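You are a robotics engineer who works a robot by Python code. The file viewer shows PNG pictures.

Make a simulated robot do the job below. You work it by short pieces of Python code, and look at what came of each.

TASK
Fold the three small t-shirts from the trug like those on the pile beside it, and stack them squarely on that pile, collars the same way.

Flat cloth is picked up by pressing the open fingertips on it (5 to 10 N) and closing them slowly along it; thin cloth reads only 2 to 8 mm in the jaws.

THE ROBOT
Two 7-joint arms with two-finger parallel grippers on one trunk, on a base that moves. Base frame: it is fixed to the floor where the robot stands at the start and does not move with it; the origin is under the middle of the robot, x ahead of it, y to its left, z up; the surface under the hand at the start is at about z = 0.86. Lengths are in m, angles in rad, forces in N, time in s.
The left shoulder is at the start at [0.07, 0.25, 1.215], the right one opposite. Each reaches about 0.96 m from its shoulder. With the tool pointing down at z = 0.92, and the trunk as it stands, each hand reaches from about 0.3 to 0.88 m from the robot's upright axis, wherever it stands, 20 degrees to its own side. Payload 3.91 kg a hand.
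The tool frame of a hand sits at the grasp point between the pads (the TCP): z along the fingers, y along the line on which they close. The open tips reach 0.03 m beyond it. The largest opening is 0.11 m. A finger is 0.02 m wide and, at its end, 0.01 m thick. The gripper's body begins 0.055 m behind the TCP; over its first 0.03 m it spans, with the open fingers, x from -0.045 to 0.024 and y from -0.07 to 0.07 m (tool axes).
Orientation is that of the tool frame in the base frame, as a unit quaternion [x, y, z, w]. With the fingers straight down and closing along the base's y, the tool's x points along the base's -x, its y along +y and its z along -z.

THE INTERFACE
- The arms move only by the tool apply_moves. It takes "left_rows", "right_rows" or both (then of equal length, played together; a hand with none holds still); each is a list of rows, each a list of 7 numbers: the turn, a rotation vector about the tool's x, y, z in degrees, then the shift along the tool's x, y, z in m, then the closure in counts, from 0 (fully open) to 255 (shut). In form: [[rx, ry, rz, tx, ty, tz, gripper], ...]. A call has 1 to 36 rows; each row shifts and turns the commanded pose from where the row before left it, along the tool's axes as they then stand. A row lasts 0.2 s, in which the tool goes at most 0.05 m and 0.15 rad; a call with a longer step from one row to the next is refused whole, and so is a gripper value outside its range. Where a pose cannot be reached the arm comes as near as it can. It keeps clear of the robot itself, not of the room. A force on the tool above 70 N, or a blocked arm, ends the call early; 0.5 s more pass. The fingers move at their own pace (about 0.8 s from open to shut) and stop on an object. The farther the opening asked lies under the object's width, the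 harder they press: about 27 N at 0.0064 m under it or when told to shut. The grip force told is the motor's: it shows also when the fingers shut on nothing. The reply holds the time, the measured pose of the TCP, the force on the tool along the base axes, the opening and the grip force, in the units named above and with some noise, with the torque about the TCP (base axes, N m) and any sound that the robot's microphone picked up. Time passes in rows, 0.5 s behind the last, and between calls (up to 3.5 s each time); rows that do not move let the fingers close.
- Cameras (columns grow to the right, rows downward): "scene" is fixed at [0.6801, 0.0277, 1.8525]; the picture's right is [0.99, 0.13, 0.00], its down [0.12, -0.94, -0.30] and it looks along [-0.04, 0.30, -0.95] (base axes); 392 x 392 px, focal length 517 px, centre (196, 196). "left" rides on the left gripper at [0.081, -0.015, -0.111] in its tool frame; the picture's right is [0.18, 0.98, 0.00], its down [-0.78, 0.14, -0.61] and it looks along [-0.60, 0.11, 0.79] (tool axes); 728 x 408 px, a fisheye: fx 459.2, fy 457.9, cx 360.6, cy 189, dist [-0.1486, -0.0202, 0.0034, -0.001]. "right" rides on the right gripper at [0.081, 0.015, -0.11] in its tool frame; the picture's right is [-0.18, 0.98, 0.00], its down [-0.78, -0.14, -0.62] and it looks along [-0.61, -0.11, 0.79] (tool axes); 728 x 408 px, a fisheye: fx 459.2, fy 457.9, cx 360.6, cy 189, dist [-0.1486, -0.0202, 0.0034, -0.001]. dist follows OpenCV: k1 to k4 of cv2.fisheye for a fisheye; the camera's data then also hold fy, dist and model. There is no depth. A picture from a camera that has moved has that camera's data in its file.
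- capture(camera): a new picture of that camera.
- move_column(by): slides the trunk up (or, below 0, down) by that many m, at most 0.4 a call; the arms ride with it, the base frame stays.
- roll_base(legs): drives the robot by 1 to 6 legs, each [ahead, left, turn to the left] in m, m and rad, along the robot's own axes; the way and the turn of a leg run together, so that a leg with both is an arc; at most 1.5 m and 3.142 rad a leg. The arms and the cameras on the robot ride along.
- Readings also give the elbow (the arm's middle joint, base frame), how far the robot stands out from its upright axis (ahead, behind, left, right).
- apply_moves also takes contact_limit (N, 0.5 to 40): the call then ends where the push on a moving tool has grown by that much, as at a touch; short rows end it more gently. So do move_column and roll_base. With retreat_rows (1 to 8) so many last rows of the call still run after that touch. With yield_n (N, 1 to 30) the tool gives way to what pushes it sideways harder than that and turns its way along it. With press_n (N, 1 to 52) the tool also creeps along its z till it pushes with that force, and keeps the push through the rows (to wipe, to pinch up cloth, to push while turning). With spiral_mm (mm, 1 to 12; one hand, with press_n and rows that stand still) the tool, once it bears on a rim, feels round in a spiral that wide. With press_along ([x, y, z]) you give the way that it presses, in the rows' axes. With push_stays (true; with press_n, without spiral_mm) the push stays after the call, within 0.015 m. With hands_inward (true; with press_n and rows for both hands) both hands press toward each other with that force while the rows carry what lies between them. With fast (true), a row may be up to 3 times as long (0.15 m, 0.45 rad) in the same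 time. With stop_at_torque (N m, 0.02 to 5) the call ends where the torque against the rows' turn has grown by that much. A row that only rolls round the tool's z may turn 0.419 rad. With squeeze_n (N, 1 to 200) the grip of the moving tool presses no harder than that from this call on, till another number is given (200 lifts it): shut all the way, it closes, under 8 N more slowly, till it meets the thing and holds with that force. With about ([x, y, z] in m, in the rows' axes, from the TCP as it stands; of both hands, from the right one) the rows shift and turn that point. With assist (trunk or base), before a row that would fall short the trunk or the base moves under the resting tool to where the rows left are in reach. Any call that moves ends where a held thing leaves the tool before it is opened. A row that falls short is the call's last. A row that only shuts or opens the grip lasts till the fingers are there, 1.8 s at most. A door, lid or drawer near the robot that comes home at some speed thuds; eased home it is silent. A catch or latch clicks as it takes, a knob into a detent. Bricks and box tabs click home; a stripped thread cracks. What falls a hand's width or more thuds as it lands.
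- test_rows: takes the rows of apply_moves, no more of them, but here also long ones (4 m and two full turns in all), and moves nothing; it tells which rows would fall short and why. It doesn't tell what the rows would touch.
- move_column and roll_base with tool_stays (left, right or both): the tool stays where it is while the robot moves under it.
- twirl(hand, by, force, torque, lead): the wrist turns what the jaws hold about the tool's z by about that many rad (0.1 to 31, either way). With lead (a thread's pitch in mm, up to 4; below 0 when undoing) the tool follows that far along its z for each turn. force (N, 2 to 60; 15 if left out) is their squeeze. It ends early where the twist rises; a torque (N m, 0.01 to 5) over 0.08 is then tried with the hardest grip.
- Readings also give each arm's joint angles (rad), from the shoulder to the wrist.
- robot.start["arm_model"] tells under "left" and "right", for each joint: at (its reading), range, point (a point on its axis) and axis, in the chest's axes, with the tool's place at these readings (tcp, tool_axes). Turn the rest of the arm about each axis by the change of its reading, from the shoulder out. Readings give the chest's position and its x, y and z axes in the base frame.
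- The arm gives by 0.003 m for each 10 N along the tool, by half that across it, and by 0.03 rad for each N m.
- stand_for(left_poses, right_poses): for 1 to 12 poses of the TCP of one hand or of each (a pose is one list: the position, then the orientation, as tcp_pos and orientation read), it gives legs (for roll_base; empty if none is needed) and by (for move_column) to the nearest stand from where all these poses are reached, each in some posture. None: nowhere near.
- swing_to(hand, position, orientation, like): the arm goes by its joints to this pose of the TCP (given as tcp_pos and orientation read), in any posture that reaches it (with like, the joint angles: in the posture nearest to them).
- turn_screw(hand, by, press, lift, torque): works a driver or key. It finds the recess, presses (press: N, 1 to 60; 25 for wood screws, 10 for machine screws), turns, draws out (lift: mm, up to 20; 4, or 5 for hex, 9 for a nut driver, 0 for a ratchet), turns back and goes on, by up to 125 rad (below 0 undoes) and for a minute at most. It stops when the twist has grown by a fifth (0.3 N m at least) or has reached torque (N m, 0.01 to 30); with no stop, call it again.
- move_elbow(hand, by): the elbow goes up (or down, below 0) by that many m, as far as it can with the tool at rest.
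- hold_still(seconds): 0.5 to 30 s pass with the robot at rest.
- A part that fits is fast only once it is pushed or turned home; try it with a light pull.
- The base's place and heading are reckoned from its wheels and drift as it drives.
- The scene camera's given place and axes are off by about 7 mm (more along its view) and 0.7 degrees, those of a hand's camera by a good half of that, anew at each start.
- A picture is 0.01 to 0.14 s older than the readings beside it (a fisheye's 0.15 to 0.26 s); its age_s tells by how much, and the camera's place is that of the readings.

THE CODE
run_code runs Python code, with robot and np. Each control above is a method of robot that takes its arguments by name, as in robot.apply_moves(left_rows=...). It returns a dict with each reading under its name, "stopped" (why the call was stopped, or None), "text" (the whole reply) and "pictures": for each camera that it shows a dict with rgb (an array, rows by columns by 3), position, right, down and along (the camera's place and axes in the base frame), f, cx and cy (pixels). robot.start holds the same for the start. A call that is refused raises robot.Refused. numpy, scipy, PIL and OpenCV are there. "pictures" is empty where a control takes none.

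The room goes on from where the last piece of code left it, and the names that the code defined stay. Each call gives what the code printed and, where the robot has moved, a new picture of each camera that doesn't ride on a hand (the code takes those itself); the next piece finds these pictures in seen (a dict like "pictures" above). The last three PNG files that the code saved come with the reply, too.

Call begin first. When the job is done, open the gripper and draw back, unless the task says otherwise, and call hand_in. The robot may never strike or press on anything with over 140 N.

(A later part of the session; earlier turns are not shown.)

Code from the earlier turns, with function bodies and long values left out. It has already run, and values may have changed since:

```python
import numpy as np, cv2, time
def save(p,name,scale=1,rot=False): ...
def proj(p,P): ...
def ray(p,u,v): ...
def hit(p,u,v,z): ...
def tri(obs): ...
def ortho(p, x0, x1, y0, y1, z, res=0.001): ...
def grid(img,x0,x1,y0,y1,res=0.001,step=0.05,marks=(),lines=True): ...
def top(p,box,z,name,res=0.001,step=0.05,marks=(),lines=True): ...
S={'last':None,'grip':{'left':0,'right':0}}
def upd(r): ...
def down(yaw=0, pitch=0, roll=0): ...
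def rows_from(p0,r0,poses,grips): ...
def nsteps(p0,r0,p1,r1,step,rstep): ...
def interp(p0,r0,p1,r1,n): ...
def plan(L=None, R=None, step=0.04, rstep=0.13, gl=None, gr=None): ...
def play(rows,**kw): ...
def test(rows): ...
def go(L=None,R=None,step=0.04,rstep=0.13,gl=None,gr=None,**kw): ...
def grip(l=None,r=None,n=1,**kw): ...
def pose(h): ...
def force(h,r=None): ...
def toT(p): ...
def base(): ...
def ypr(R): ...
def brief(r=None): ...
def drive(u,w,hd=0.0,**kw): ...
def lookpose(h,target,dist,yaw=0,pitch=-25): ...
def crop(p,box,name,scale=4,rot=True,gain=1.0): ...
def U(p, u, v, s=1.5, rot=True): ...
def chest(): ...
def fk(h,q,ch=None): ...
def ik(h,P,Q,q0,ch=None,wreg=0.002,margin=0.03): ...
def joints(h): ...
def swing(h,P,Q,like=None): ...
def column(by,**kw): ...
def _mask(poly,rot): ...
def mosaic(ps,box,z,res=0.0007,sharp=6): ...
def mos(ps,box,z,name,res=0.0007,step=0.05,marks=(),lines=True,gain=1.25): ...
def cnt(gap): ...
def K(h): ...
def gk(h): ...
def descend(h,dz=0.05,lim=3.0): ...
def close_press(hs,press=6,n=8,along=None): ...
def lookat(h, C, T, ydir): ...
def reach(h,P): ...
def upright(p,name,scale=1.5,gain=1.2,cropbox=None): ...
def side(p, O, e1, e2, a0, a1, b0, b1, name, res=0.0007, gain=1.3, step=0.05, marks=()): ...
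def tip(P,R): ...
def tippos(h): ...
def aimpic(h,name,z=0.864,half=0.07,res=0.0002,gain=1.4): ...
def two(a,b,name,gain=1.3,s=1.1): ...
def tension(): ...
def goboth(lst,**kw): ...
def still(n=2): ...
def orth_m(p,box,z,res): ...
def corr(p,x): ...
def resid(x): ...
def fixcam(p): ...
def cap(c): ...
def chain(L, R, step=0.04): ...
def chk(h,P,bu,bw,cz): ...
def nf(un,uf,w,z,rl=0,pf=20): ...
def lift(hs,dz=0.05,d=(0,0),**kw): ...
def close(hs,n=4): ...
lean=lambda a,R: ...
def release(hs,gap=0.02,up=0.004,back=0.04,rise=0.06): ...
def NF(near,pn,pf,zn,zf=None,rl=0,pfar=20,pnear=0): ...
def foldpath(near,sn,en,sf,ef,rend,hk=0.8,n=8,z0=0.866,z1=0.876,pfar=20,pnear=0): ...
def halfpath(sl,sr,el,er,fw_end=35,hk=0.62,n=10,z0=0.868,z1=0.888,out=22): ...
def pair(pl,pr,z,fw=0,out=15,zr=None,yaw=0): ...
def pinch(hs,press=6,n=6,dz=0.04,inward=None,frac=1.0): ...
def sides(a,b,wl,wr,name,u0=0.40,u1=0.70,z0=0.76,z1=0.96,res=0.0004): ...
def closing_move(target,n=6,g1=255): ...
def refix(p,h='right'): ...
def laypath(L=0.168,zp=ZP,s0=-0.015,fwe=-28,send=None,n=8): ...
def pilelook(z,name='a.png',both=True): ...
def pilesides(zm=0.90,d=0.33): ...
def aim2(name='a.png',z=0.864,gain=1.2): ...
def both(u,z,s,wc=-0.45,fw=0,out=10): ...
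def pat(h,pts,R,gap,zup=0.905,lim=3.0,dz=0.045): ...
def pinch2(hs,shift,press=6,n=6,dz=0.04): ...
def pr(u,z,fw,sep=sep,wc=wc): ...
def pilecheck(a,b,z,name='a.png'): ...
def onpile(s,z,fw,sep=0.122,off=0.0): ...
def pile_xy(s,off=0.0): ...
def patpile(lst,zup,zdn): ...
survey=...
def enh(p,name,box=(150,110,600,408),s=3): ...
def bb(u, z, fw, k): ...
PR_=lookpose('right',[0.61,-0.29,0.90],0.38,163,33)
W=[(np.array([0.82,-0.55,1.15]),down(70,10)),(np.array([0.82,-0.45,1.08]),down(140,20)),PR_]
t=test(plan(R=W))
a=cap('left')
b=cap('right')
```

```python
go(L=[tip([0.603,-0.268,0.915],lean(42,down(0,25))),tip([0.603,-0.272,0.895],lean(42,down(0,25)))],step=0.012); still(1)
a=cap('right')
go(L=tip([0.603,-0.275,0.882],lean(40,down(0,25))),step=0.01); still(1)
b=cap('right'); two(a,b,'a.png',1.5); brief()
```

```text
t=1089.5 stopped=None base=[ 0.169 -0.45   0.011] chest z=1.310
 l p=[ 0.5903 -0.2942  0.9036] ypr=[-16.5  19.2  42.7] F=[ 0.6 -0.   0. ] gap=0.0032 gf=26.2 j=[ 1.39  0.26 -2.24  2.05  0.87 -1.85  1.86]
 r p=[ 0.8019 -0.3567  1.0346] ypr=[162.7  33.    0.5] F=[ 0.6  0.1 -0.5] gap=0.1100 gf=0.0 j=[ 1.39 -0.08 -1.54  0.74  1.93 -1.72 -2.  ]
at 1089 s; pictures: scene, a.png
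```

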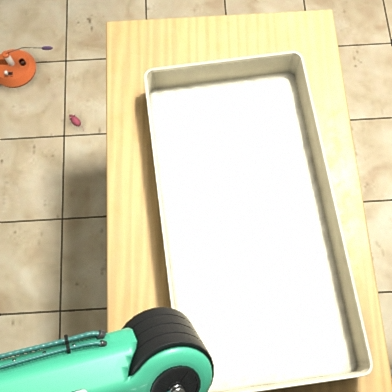

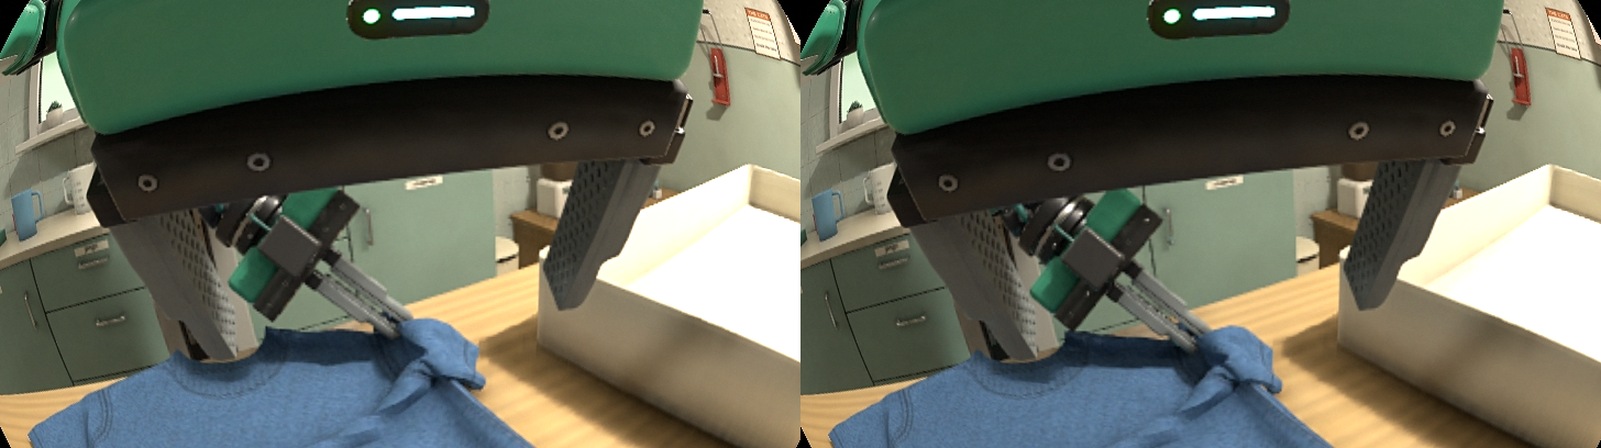

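```python
go(L=[tip([0.603,-0.290,0.886],lean(42,down(0,25))),tip([0.603,-0.302,0.882],lean(45,down(0,25)))],step=0.01); still(1)
a=cap('right')
release(['left'],gap=0.018); still(1)
b=cap('right'); two(a,b,'b.png',1.5)
go(L=(np.array([0.60,-0.30,1.10]),down(0,-10)),R=[(np.array([0.82,-0.48,1.10]),down(120,20)),(np.array([0.78,-0.60,1.15]),down(40,0))],gl=0)
PL_=lookpose('left',[0.62,-0.29,0.865],0.36,0,-20); go(L=PL_); still(1); p=cap('left')
mos([p],(0.48,0.78,-0.46,-0.14),0.866,'a.png',0.0003,step=0.02,gain=1.6); brief()
```

```text
SHORT right 0.1353 1.428 time_s: 1096.9
left_tcp_pos: [0.6442, -0.1855, 1.0984]
left_orientation: [-0.092, 0.992, -0.011, -0.084]
left_wrist_force: [-0.6, -0.1, -0.2]
left_moment: [-0.01, -0.01, -0.01]
left_finger_gap: 0.1096
left_grasp_force: 0.2
left_joint angles: [1.759, 0.723, -1.84, 2.159, 1.777, -1.4, 1.379]
left_elbo
t=1098.2 stopped=None base=[ 0.169 -0.45   0.011] chest z=1.305
 l p=[ 0.6072 -0.2977  1.0898] ypr=[ -0.3 -20.3   0.2] F=[0.1 0.5 1.6] gap=0.1096 gf=0.0 j=[ 1.71  0.69 -1.83  2.03  1.92 -1.47  1.25]
 r p=[ 0.8199 -0.4804  1.0992] ypr=[119.9  20.1  -0.2] F=[-0.1 -0.2 -0.4] gap=0.1100 gf=0.0 j=[ 1.52  0.4  -1.56  1.36  1.85 -1.4  -1.15]
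at 1098 s; pictures: scene, b.png, a.png
```

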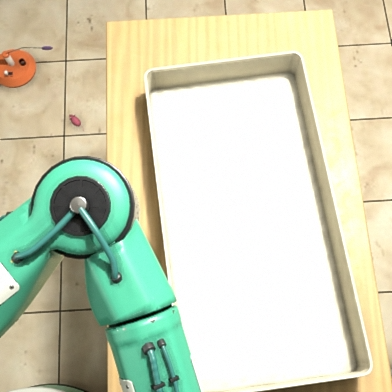

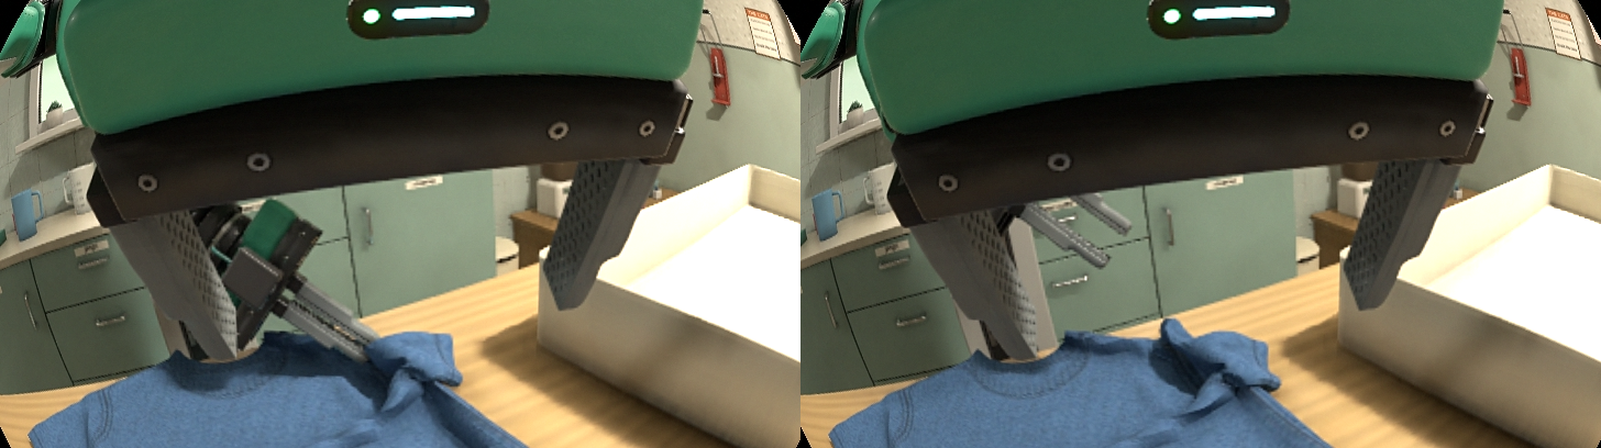

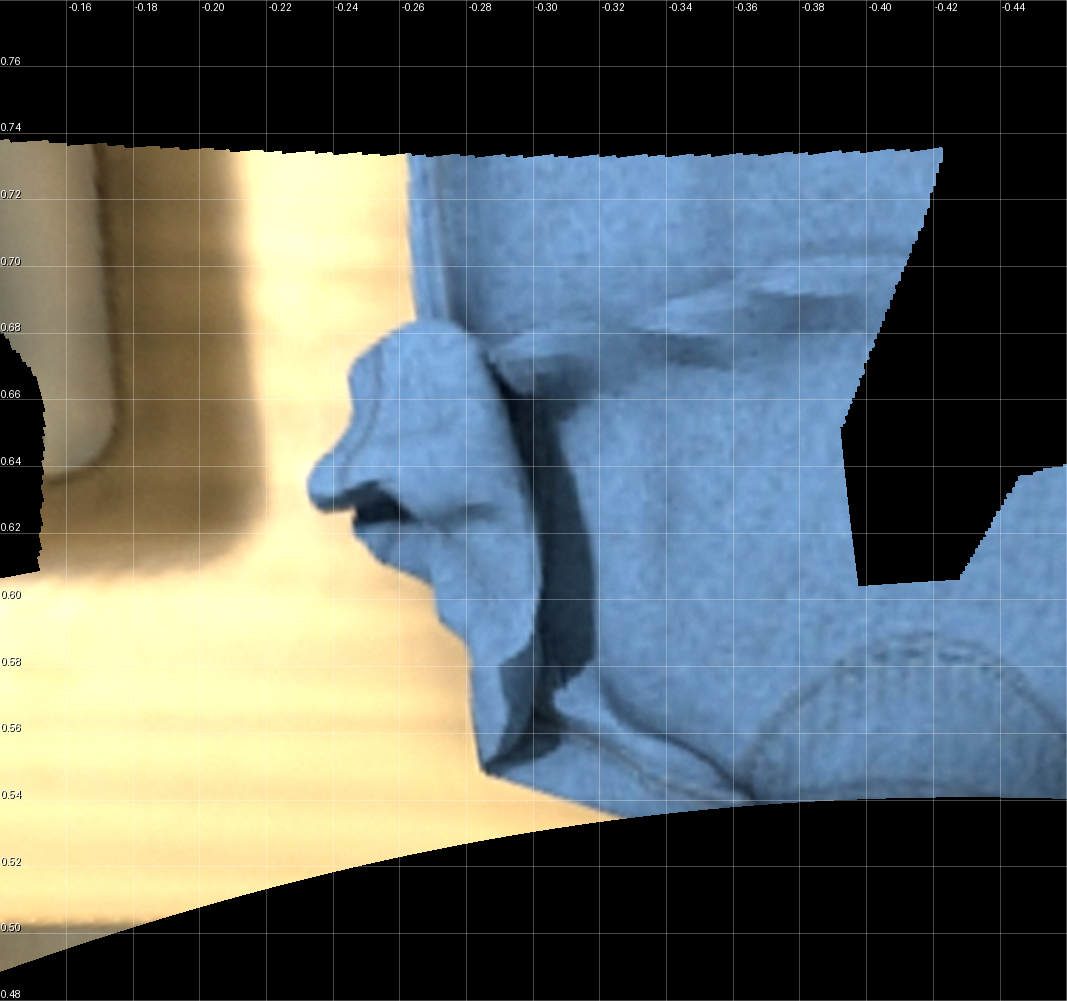

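```python
go(R=(np.array([0.78,-0.62,1.15]),down(30,0)))
P1=lookpose('left',[0.615,-0.26,0.87],0.24,-45,15); print(P1[0],test(plan(L=P1)))
P1=(P1[0]+[0,0,0.02],P1[1])
go(L=P1); still(1); a=cap('left')
P2=lookpose('left',[0.615,-0.26,0.87],0.25,0,10); print(P2[0]); go(L=P2); still(1); b=cap('left')
im=np.concatenate([np.clip(np.asarray(p['rgb'])[::-1,::-1][150:408,200:560]*1.6,0,255) for p in(a,b)],1); save(im,'a.png',2.2); brief()
```

```text
[ 0.57554979 -0.21966471  0.95895637] every row is in reach
[ 0.56040531 -0.25997307  0.97140088]
t=1106.6 stopped=None base=[ 0.169 -0.45   0.011] chest z=1.305
 l p=[ 0.5592 -0.2598  0.9709] ypr=[-0.2 10.3  0.3] F=[-0.5 -0.3 -1.1] gap=0.1096 gf=0.0 j=[ 1.41  0.87 -1.92  2.38  0.97 -1.34  1.62]
 r p=[ 0.7793 -0.6201  1.1482] ypr=[30.1 -0.2  0.2] F=[-0.6 -0.1 -0.1] gap=0.1100 gf=0.0 j=[ 1.79  0.66 -1.78  1.7   1.74 -1.48  0.49]
at 1107 s; pictures: scene, a.png
```

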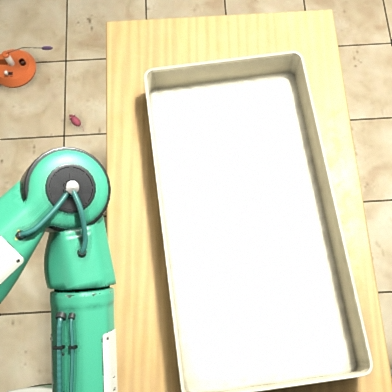

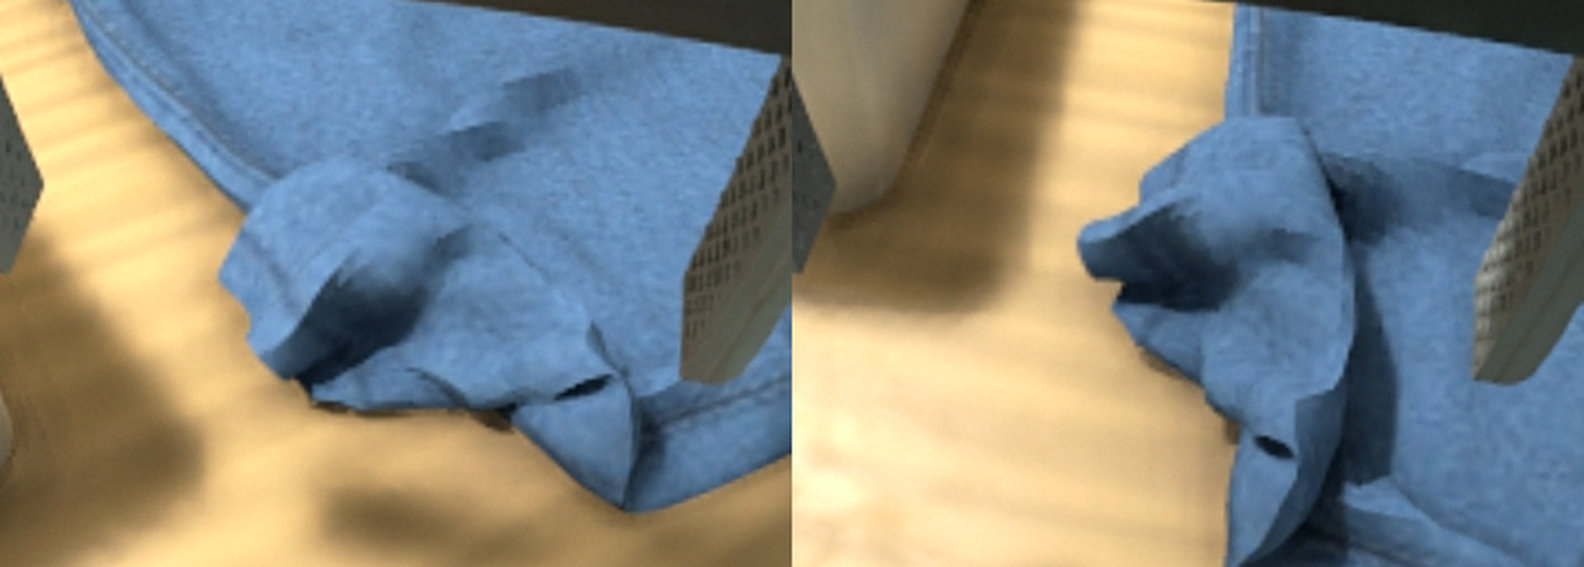

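```python
survey(wc=-0.45,box=(0.45,1.05,-0.78,-0.14)); brief()
```

```text
t=1111.6 stopped=None base=[ 0.169 -0.45   0.011] chest z=1.308
 l p=[ 0.7797 -0.325   1.2568] ypr=[ -0.2 -18.3  -0.1] F=[-0.1 -0.2 -0.2] gap=0.1096 gf=0.0 j=[ 1.84  0.44 -1.65  1.38  2.06 -1.84  0.98]
 r p=[ 0.7807 -0.5749  1.2603] ypr=[ -0.6 -17.8  -0.4] F=[-0.2  0.5  0. ] gap=0.1100 gf=0.1 j=[ 1.91  0.46 -1.75  1.39  2.12 -1.79  0.95]
at 1112 s; pictures: scene, a.png
```

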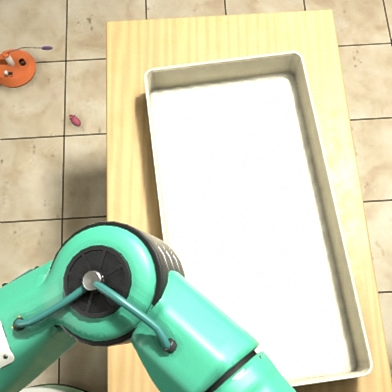

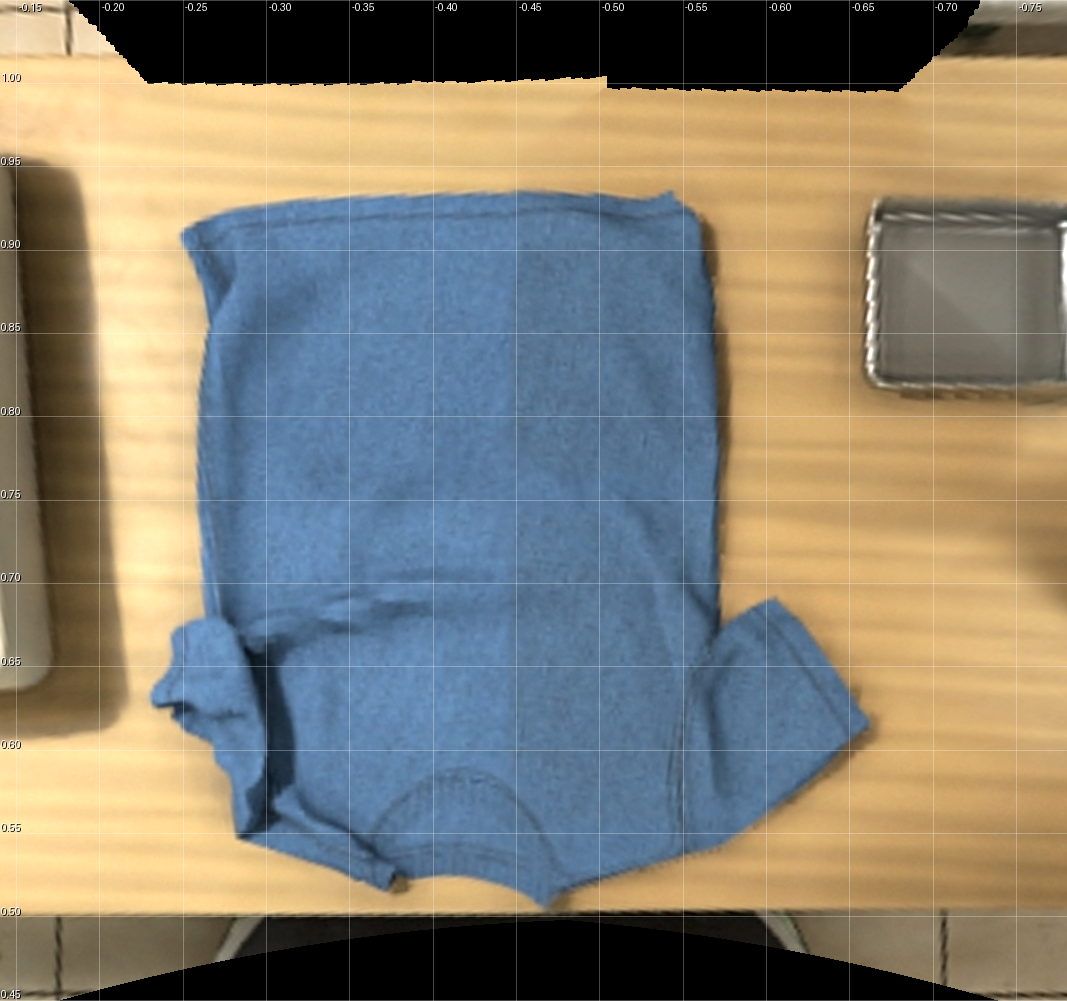

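```python
L=tip([0.617,-0.255,0.90],down(0,27)); R=tip([0.617,-0.651,0.90],down(0,25))
goboth([(tip([0.62,-0.29,1.02],down(0,20)),tip([0.62,-0.63,1.02],down(0,20))),(L,R)],gl=cnt(0.04),gr=cnt(0.04)); still(1); brief()
a,b=aim2('a.png',z=0.863,gain=1.6)
```

```text
t=1115.3 stopped=None base=[ 0.169 -0.45   0.011] chest z=1.301
 l p=[ 0.6029 -0.2559  0.9286] ypr=[ 0.3 27.3  0.2] F=[0.2 0.8 0.5] gap=0.0398 gf=0.0 j=[ 1.41  0.81 -2.11  2.32  0.51 -1.28  1.81]
 r p=[ 0.6061 -0.6516  0.9278] ypr=[ 0.  24.8  0.1] F=[0.1 0.6 0.5] gap=0.0397 gf=0.1 j=[ 1.5   0.84 -2.2   2.32  0.56 -1.19  1.82]
at 1115 s; pictures: scene, a.png
```

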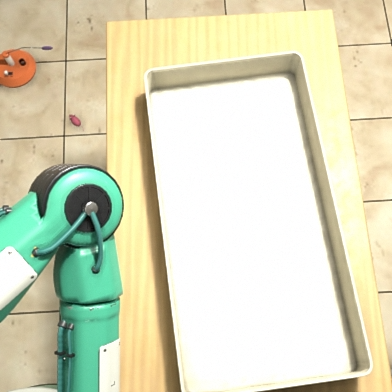

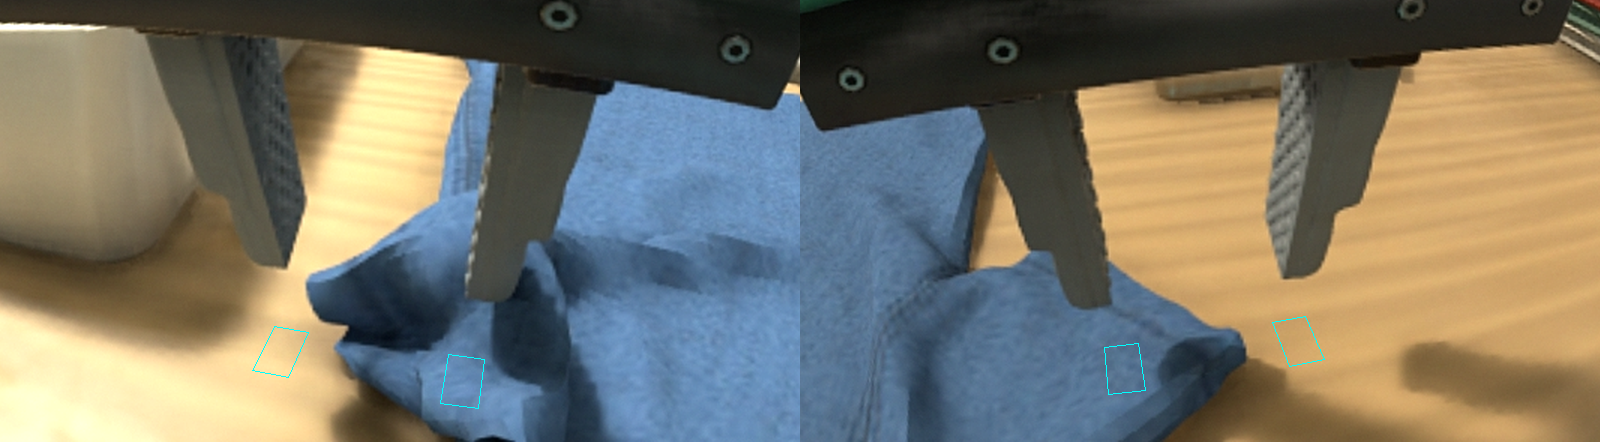

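```python
goboth([(tip([0.617,-0.249,0.885],down(0,27)),tip([0.617,-0.651,0.885],down(0,25)))])
pinch(['left','right'],n=6); brief()
goboth([(tip([0.617,-0.249,0.877],down(0,27)),tip([0.617,-0.651,0.877],down(0,25)))],step=0.01)
goboth([(tip([0.617,-0.240,0.877],down(0,27)),tip([0.617,-0.675,0.877],down(0,25)))],step=0.008); print(tension())
a=cap('left'); b=cap('right'); two(a,b,'a.png',1.5); brief()
```

```text
touch [array([ 0.6176, -0.2501,  0.8669]), array([ 0.616 , -0.649 ,  0.8657])] True
t=1121.5 stopped=None base=[ 0.169 -0.45   0.011] chest z=1.310
 l p=[ 0.6015 -0.2491  0.8943] ypr=[-0.3 26.8 -0.1] F=[-0.1  0.6  5.1] gap=0.0033 gf=26.8 j=[ 1.32  0.82 -2.12  2.24  0.42 -1.21  1.8 ]
 r p=[ 0.6044 -0.6493  0.8932] ypr=[ 0.1 25.3  0.4] F=[0.  0.8 6.2] gap=0.0026 gf=26.9 j=[ 1.36  0.83 -2.17  2.25  0.45 -1.18  1.82]
(np.float64(0.4349), 0.42, 0.92)
t=1124.7 stopped=None base=[ 0.169 -0.45   0.011] chest z=1.310
 l p=[ 0.6023 -0.2401  0.9042] ypr=[ 0.3 27.2 -0.1] F=[-0.5 -0.4 -0.2] gap=0.0033 gf=26.7 j=[ 1.33  0.85 -2.11  2.27  0.43 -1.22  1.79]
 r p=[ 0.6029 -0.6749  0.9052] ypr=[-0.2 24.9 -0.2] F=[-0.   0.9  0.2] gap=0.0026 gf=27.1 j=[ 1.39  0.91 -2.17  2.27  0.48 -1.15  1.76]
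at 1125 s; pictures: scene, a.png
```

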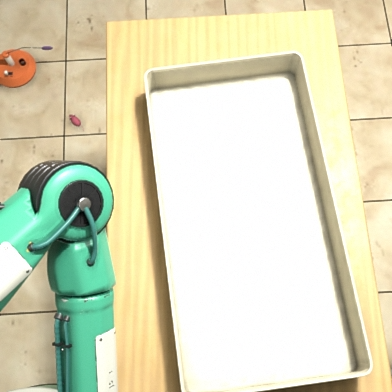

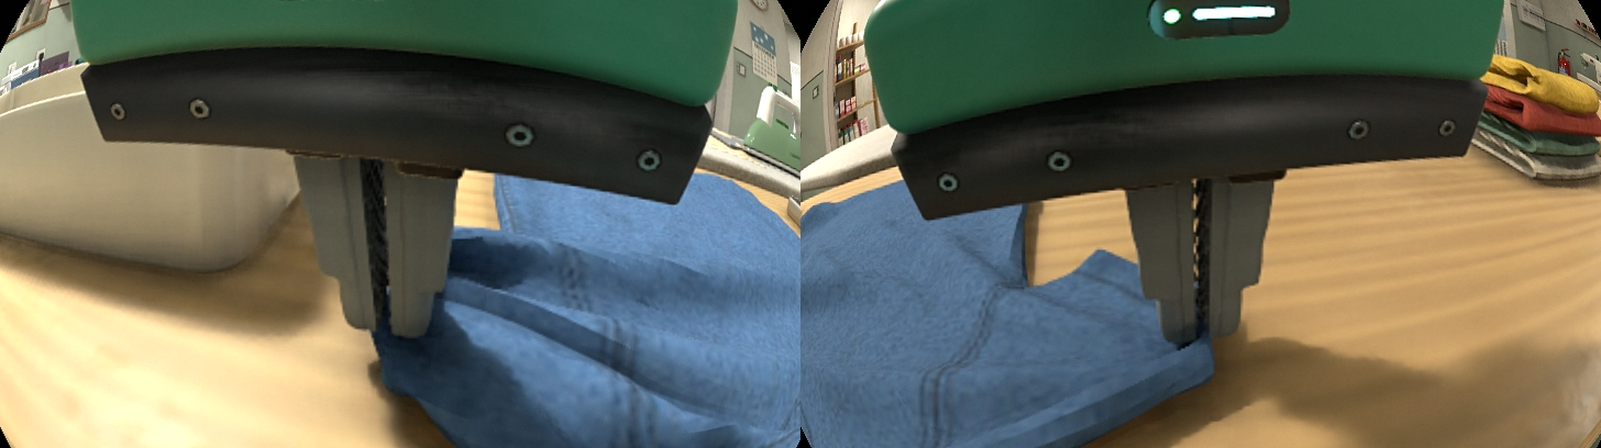

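```python
goboth([(tip([0.612,-0.235,0.875],down(0,27)),tip([0.617,-0.680,0.875],down(0,25)))],step=0.008); print(tension())
goboth([(tip([0.612,-0.236,0.869],down(0,27)),tip([0.617,-0.679,0.868],down(0,25)))],step=0.008)
release(['left','right'],gap=0.025,up=0.003)
survey(wc=-0.45,box=(0.45,1.05,-0.78,-0.14)); brief()
```

```text
(np.float64(0.4437), 0.31, 0.61)
t=1135.9 stopped=None base=[ 0.169 -0.45   0.011] chest z=1.304
 l p=[ 0.7799 -0.3241  1.2608] ypr=[  0.1 -17.9  -0.1] F=[0.7 0.4 0.5] gap=0.1095 gf=0.1 j=[ 1.87  0.44 -1.69  1.38  2.09 -1.82  0.96]
 r p=[ 0.7782 -0.5747  1.2585] ypr=[ -0.1 -17.7   0.1] F=[-0.2  0.1  0.1] gap=0.1093 gf=0.1 j=[ 1.93  0.47 -1.77  1.4   2.14 -1.77  0.95]
at 1136 s; pictures: scene, a.png
```

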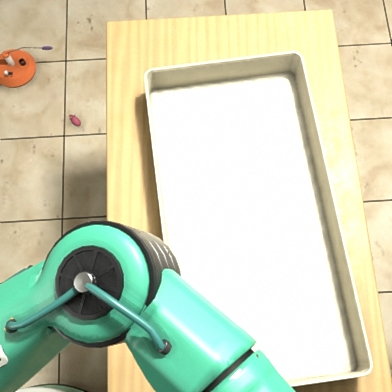

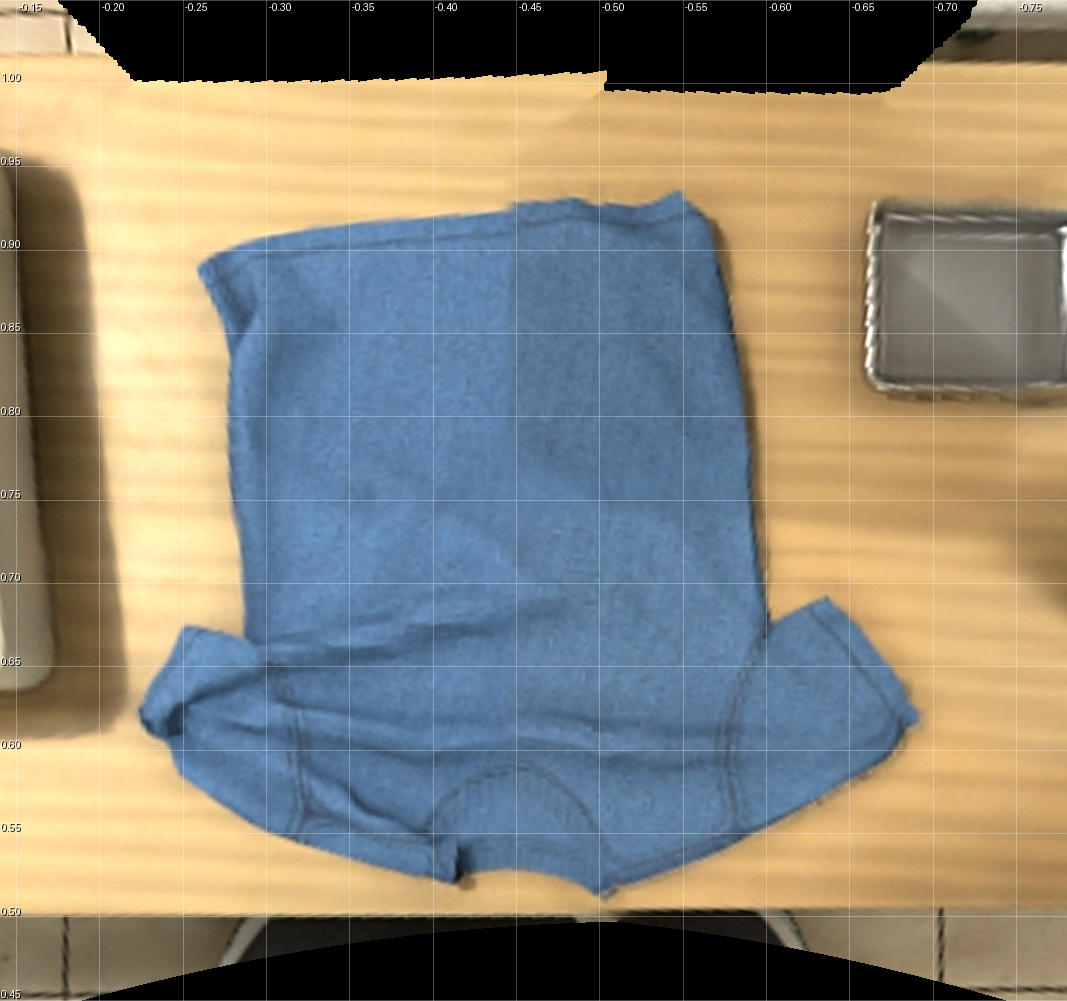

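```python
R=tip([0.543,-0.352,0.895],down(-15,30)); L=tip([0.880,-0.273,0.895],down(0,15))
W=[(tip([0.86,-0.29,1.08],down(0,10)),tip([0.62,-0.45,1.05],down(0,15))),(tip([0.88,-0.28,0.98],down(0,15)),tip([0.56,-0.37,0.96],down(-15,28))),(L,R)]
goboth(W,gl=cnt(0.04),gr=cnt(0.045)); still(1); brief()
a,b=aim2('a.png',z=0.863,gain=1.6)
```

```text
t=1140.2 stopped=None base=[ 0.169 -0.45   0.011] chest z=1.302
 l p=[ 0.8707 -0.2727  0.9226] ypr=[ 0.1 14.8  0. ] F=[-0.1 -0.2 -0.3] gap=0.0406 gf=0.1 j=[ 1.48  0.5  -1.95  1.4   1.31 -1.    1.04]
 r p=[ 0.5264 -0.3494  0.9232] ypr=[-15.   29.8   0.1] F=[-0.5  0.4  0.4] gap=0.0448 gf=0.0 j=[ 1.43 -0.18 -2.09  1.95  0.94 -1.61  2.56]
at 1140 s; pictures: scene, a.png
```

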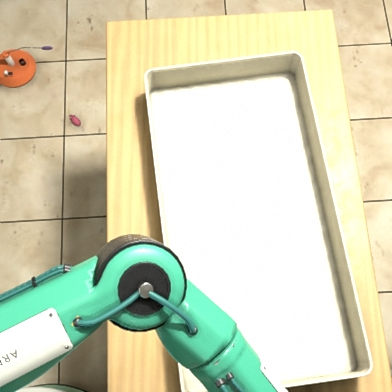

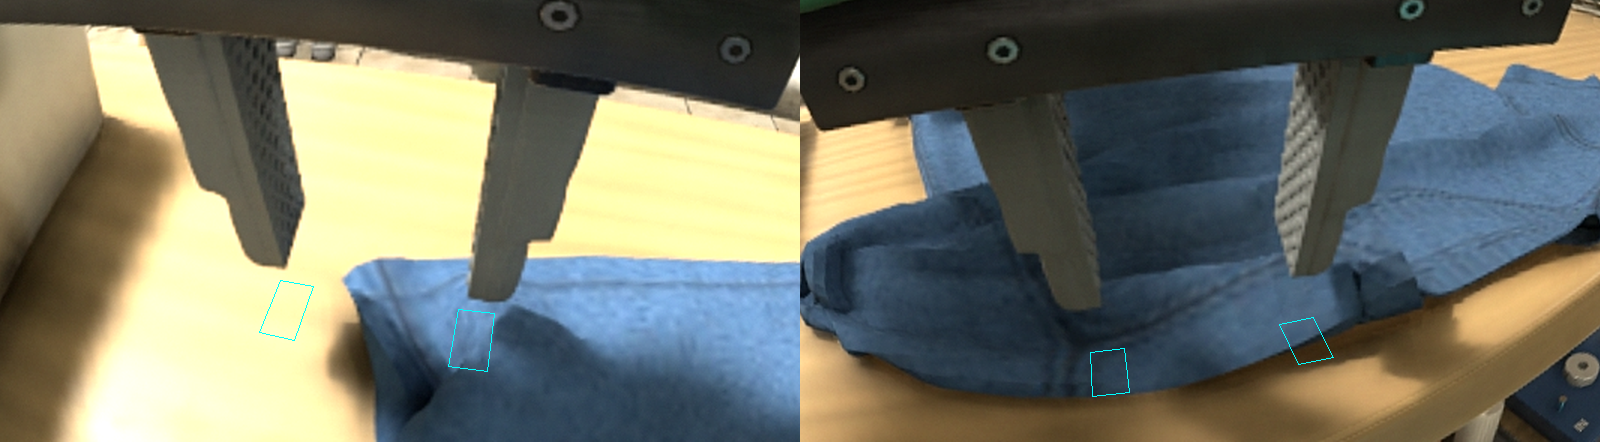

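```python
go(L=tip([0.882,-0.270,0.885],down(0,15)),R=tip([0.575,-0.352,0.89],down(-10,28)))
pinch(['left'],n=6); go(L=tip([0.882,-0.270,0.876],down(0,15)),step=0.01)
descend('right',0.035,2.0); print(tippos('right'),force('right'))
for P in ([0.90,-0.280],[0.915,-0.290],[0.927,-0.297]):
    go(L=tip([P[0],P[1],0.876],down(0,15)),step=0.008); still(3); print(P,np.round(force('left'),1),np.round(force('right'),1),round(S['r']['left_finger_gap'],4) if 'r' in S else '')
a=cap('left'); b=cap('right'); two(a,b,'a.png',1.5); brief()
```

```text
touch [array([ 0.8823, -0.2703,  0.8642])] True
[ 0.57534031 -0.35341031  0.86763335] [ 1.02690974 -0.49543555  1.2       ]
[0.9, -0.28] [ 0.2  0.1 -0.8] [-0.5 -0.7 -0.2] 
[0.915, -0.29] [-0.2 -0.6 -0.3] [0.3 0.  1.3] 
[0.927, -0.297] [-1.2 -0.3 -0.1] [ 0.5 -0.5  0.4] 
t=1155.2 stopped=None base=[ 0.169 -0.45   0.011] chest z=1.302
 l p=[ 0.9199 -0.2961  0.9043] ypr=[ 0.5 14.8  0.1] F=[-1.2 -0.3 -0.1] gap=0.0024 gf=27.1 j=[ 1.41  0.37 -1.88  1.15  1.35 -1.    0.91]
 r p=[ 0.5618 -0.3501  0.8924] ypr=[-10.2  28.5  -0.4] F=[ 0.5 -0.5  0.4] gap=0.0448 gf=0.1 j=[ 1.41 -0.13 -2.13  1.87  0.87 -1.49  2.41]
at 1155 s; pictures: scene, a.png
```

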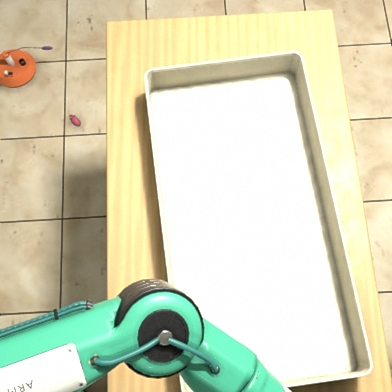

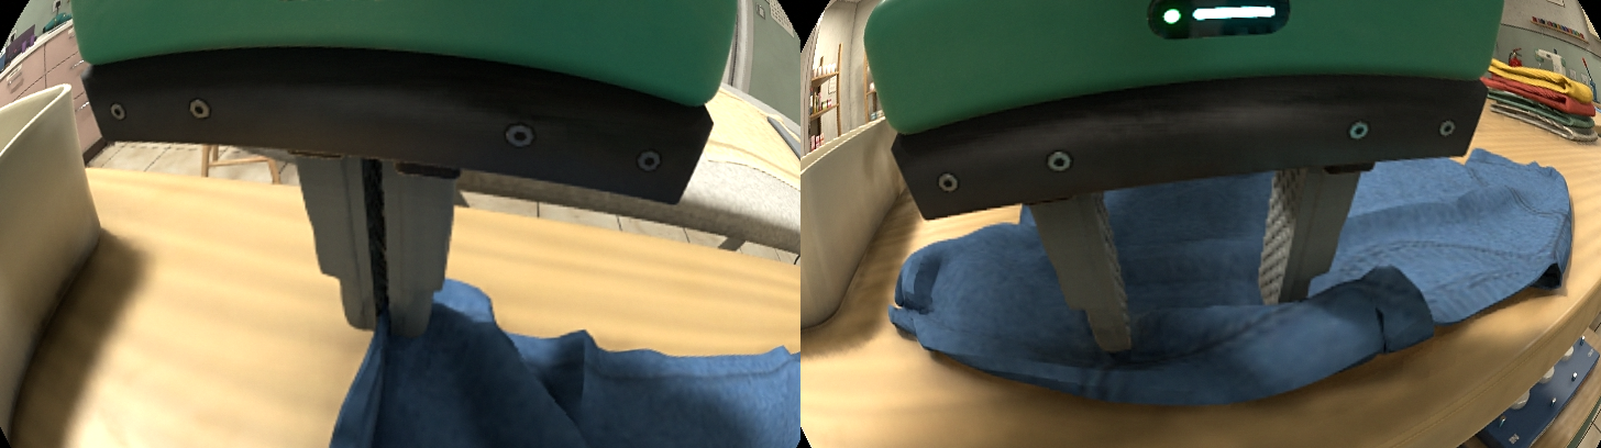

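```python
p,q=pose('right'); v=q.inv().apply([-0.004,0,0]); al=q.inv().apply([0,0,-1]); g=S['grip']['right']
r=play({'right':[[0,0,0]+[float(x) for x in v]+[g]]*8},press_n=1.5,press_along=[float(x) for x in al]); brief(); print(tippos('right'))
a=cap('left'); b=cap('right'); two(a,b,'a.png',1.5)
```

```text
t=1157.3 stopped=None base=[ 0.169 -0.45   0.011] chest z=1.302
 l p=[ 0.9201 -0.296   0.9043] ypr=[ 0.5 14.8  0.1] F=[-1.2  0.   0.3] gap=0.0024 gf=26.8 j=[ 1.41  0.37 -1.88  1.15  1.35 -1.    0.91]
 r p=[ 0.5299 -0.3497  0.8937] ypr=[-10.2  28.5  -0.3] F=[2.5 0.2 3. ] gap=0.0448 gf=0.1 j=[ 1.38 -0.16 -2.13  1.92  0.86 -1.55  2.48]
[ 0.54399523 -0.35242342  0.86733307]
at 1157 s; pictures: scene, a.png
```

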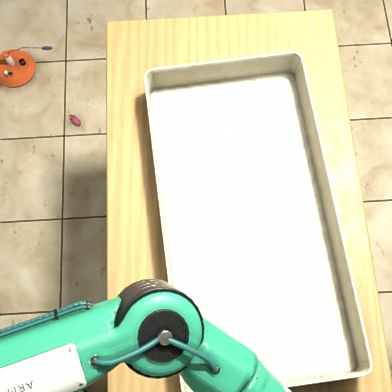

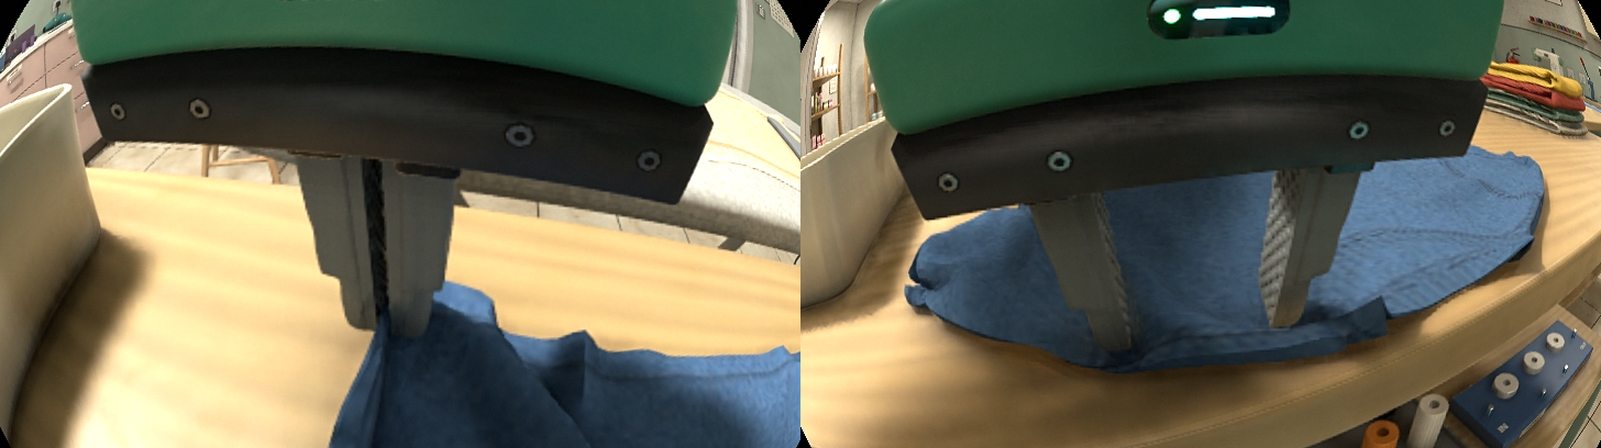

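```python
lift(['right'],0.05,step=0.015)
go(L=tip([0.929,-0.294,0.868],down(0,15)),step=0.008)
release(['left'],gap=0.025,up=0.003)
goboth([(tip([0.85,-0.31,1.08],down(0,5)),tip([0.60,-0.52,1.05],down(0,15)))])
survey(wc=-0.45,box=(0.45,1.05,-0.78,-0.14)); brief()
```

```text
t=1169.4 stopped=None base=[ 0.169 -0.45   0.011] chest z=1.309
 l p=[ 0.7788 -0.3238  1.2613] ypr=[  0.4 -18.2  -0.1] F=[-0.1 -0.5 -0.2] gap=0.1098 gf=0.0 j=[ 1.87  0.44 -1.69  1.38  2.09 -1.82  0.97]
 r p=[ 0.7827 -0.5755  1.26  ] ypr=[ -0.2 -18.5  -0.2] F=[-1.1  0.5 -0.3] gap=0.1096 gf=0.1 j=[ 1.85  0.47 -1.66  1.38  2.06 -1.84  0.97]
at 1169 s; pictures: scene, a.png
```

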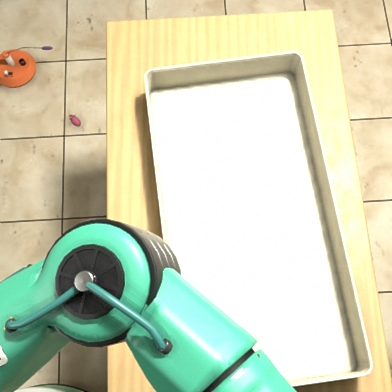

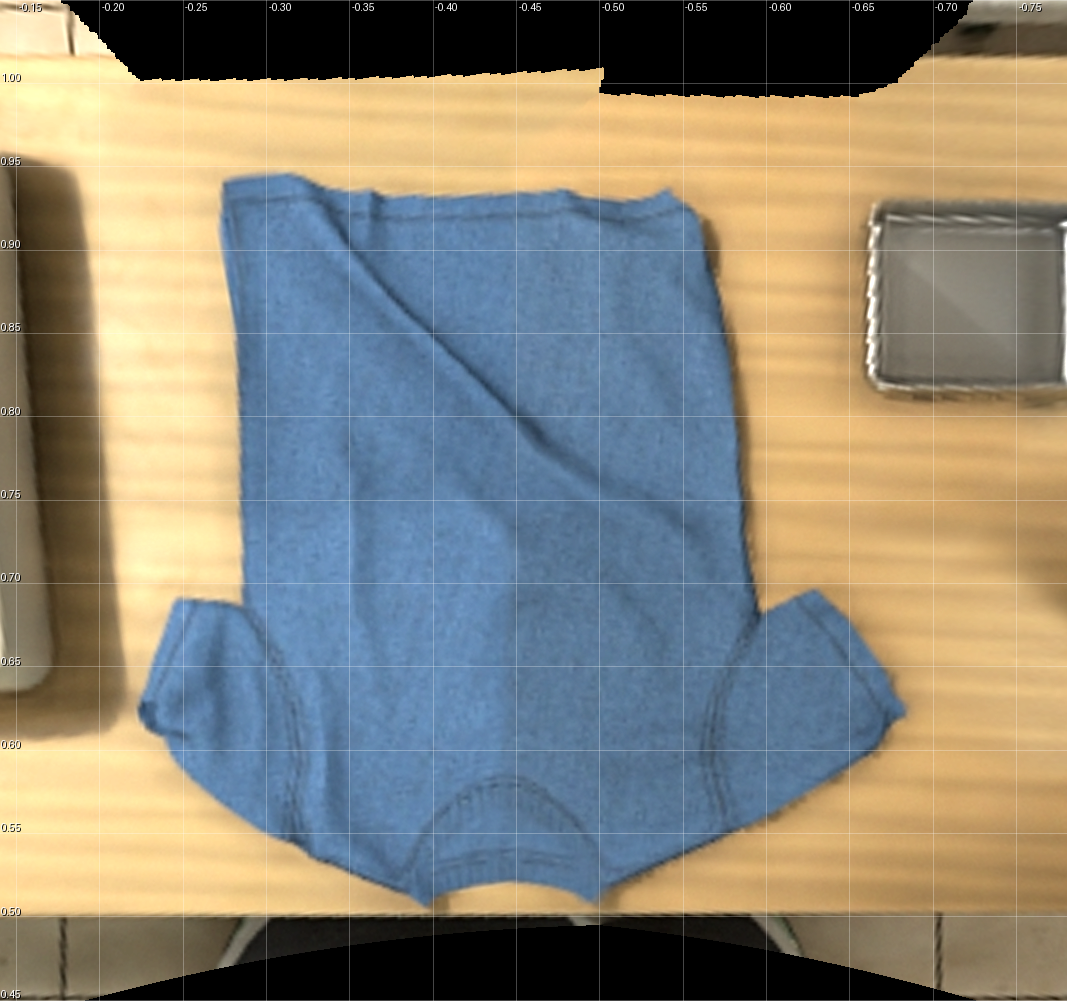

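```python
W=[(tip([0.90,-0.30,1.0],down(0,15)),tip([0.90,-0.555,1.0],down(0,15))),(tip([0.925,-0.293,0.89],down(0,15)),tip([0.912,-0.554,0.89],down(0,15)))]
goboth(W,gl=cnt(0.012),gr=cnt(0.04)); still(1)
a,b=aim2('b.png',z=0.863,gain=1.4)
pinch(['right'],n=6); go(R=tip([0.912,-0.554,0.875],down(0,15)),step=0.01)
descend('left',0.035,2.5)
for P in ([0.918,-0.570],[0.922,-0.580]):
    go(R=tip([P[0],P[1],0.875],down(0,15)),step=0.008); still(3); print(P,np.round(force('left'),1),np.round(force('right'),1))
a=cap('left'); b=cap('right'); two(a,b,'a.png',1.4); brief()
```

```text
touch [array([ 0.9143, -0.5526,  0.8647])] True
[0.918, -0.57] [ 0.8 -0.9  2.3] [-0.4  0.4  0.1]
[0.922, -0.58] [-0.6 -0.3  1.5] [-0.2  1.   0.1]
t=1189.7 stopped=None base=[ 0.169 -0.45   0.011] chest z=1.304
 l p=[ 0.919  -0.2943  0.8943] ypr=[-0.2 15.   0. ] F=[-0.6 -0.3  1.5] gap=0.0116 gf=0.4 j=[ 1.4   0.37 -1.9   1.14  1.36 -0.97  0.9 ]
 r p=[ 0.9144 -0.5784  0.9038] ypr=[-0.3 14.6 -0.2] F=[-0.2  1.   0.1] gap=0.0026 gf=27.1 j=[ 1.4   0.36 -1.87  1.17  1.33 -1.02  0.95]
at 1190 s; pictures: scene, b.png, a.png
```

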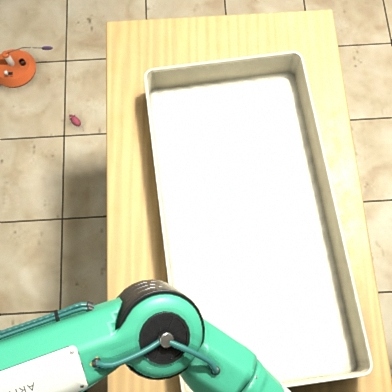

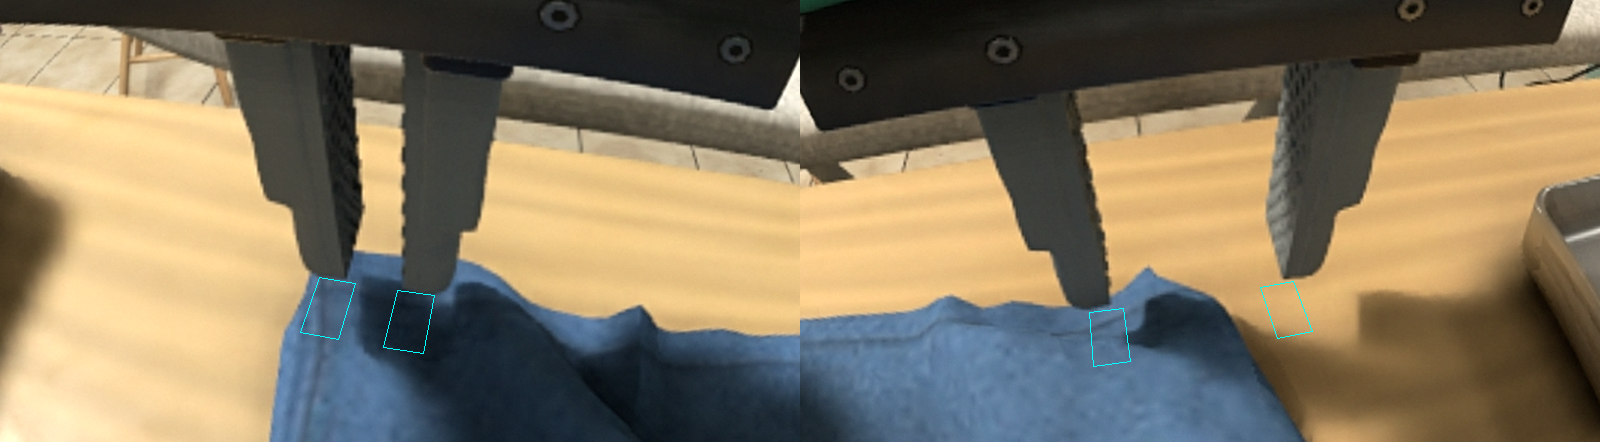

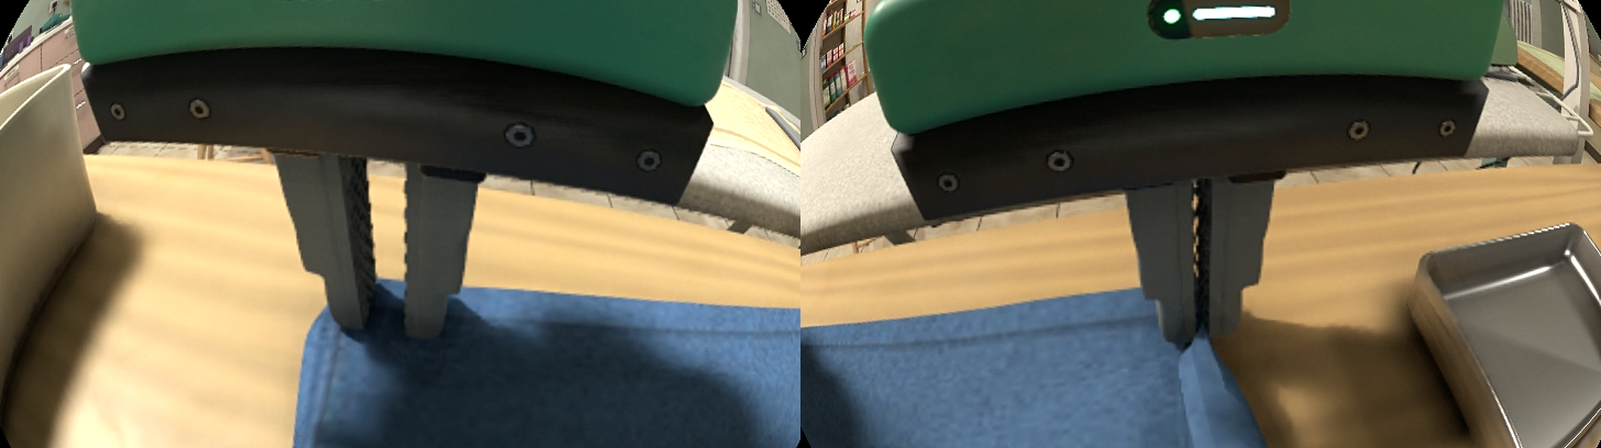

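```python
lift(['left'],0.04,step=0.015)
go(R=[tip([0.924,-0.589,0.873],down(0,15)),tip([0.924,-0.590,0.868],down(0,15))],step=0.008)
release(['right'],gap=0.025,up=0.003)
survey(wc=-0.45,box=(0.45,1.05,-0.78,-0.14)); brief()
```

```text
t=1201.1 stopped=None base=[ 0.169 -0.45   0.011] chest z=1.308
 l p=[ 0.7794 -0.326   1.2601] ypr=[  0.1 -18.2  -0.2] F=[-0.4  0.8 -0.2] gap=0.1098 gf=0.1 j=[ 1.85  0.44 -1.65  1.38  2.07 -1.84  0.98]
 r p=[ 0.7831 -0.5771  1.2593] ypr=[ -0.1 -18.4   0. ] F=[ 0.5  0.4 -0.4] gap=0.1094 gf=0.1 j=[ 1.84  0.47 -1.64  1.38  2.06 -1.85  0.97]
at 1201 s; pictures: scene, a.png
```

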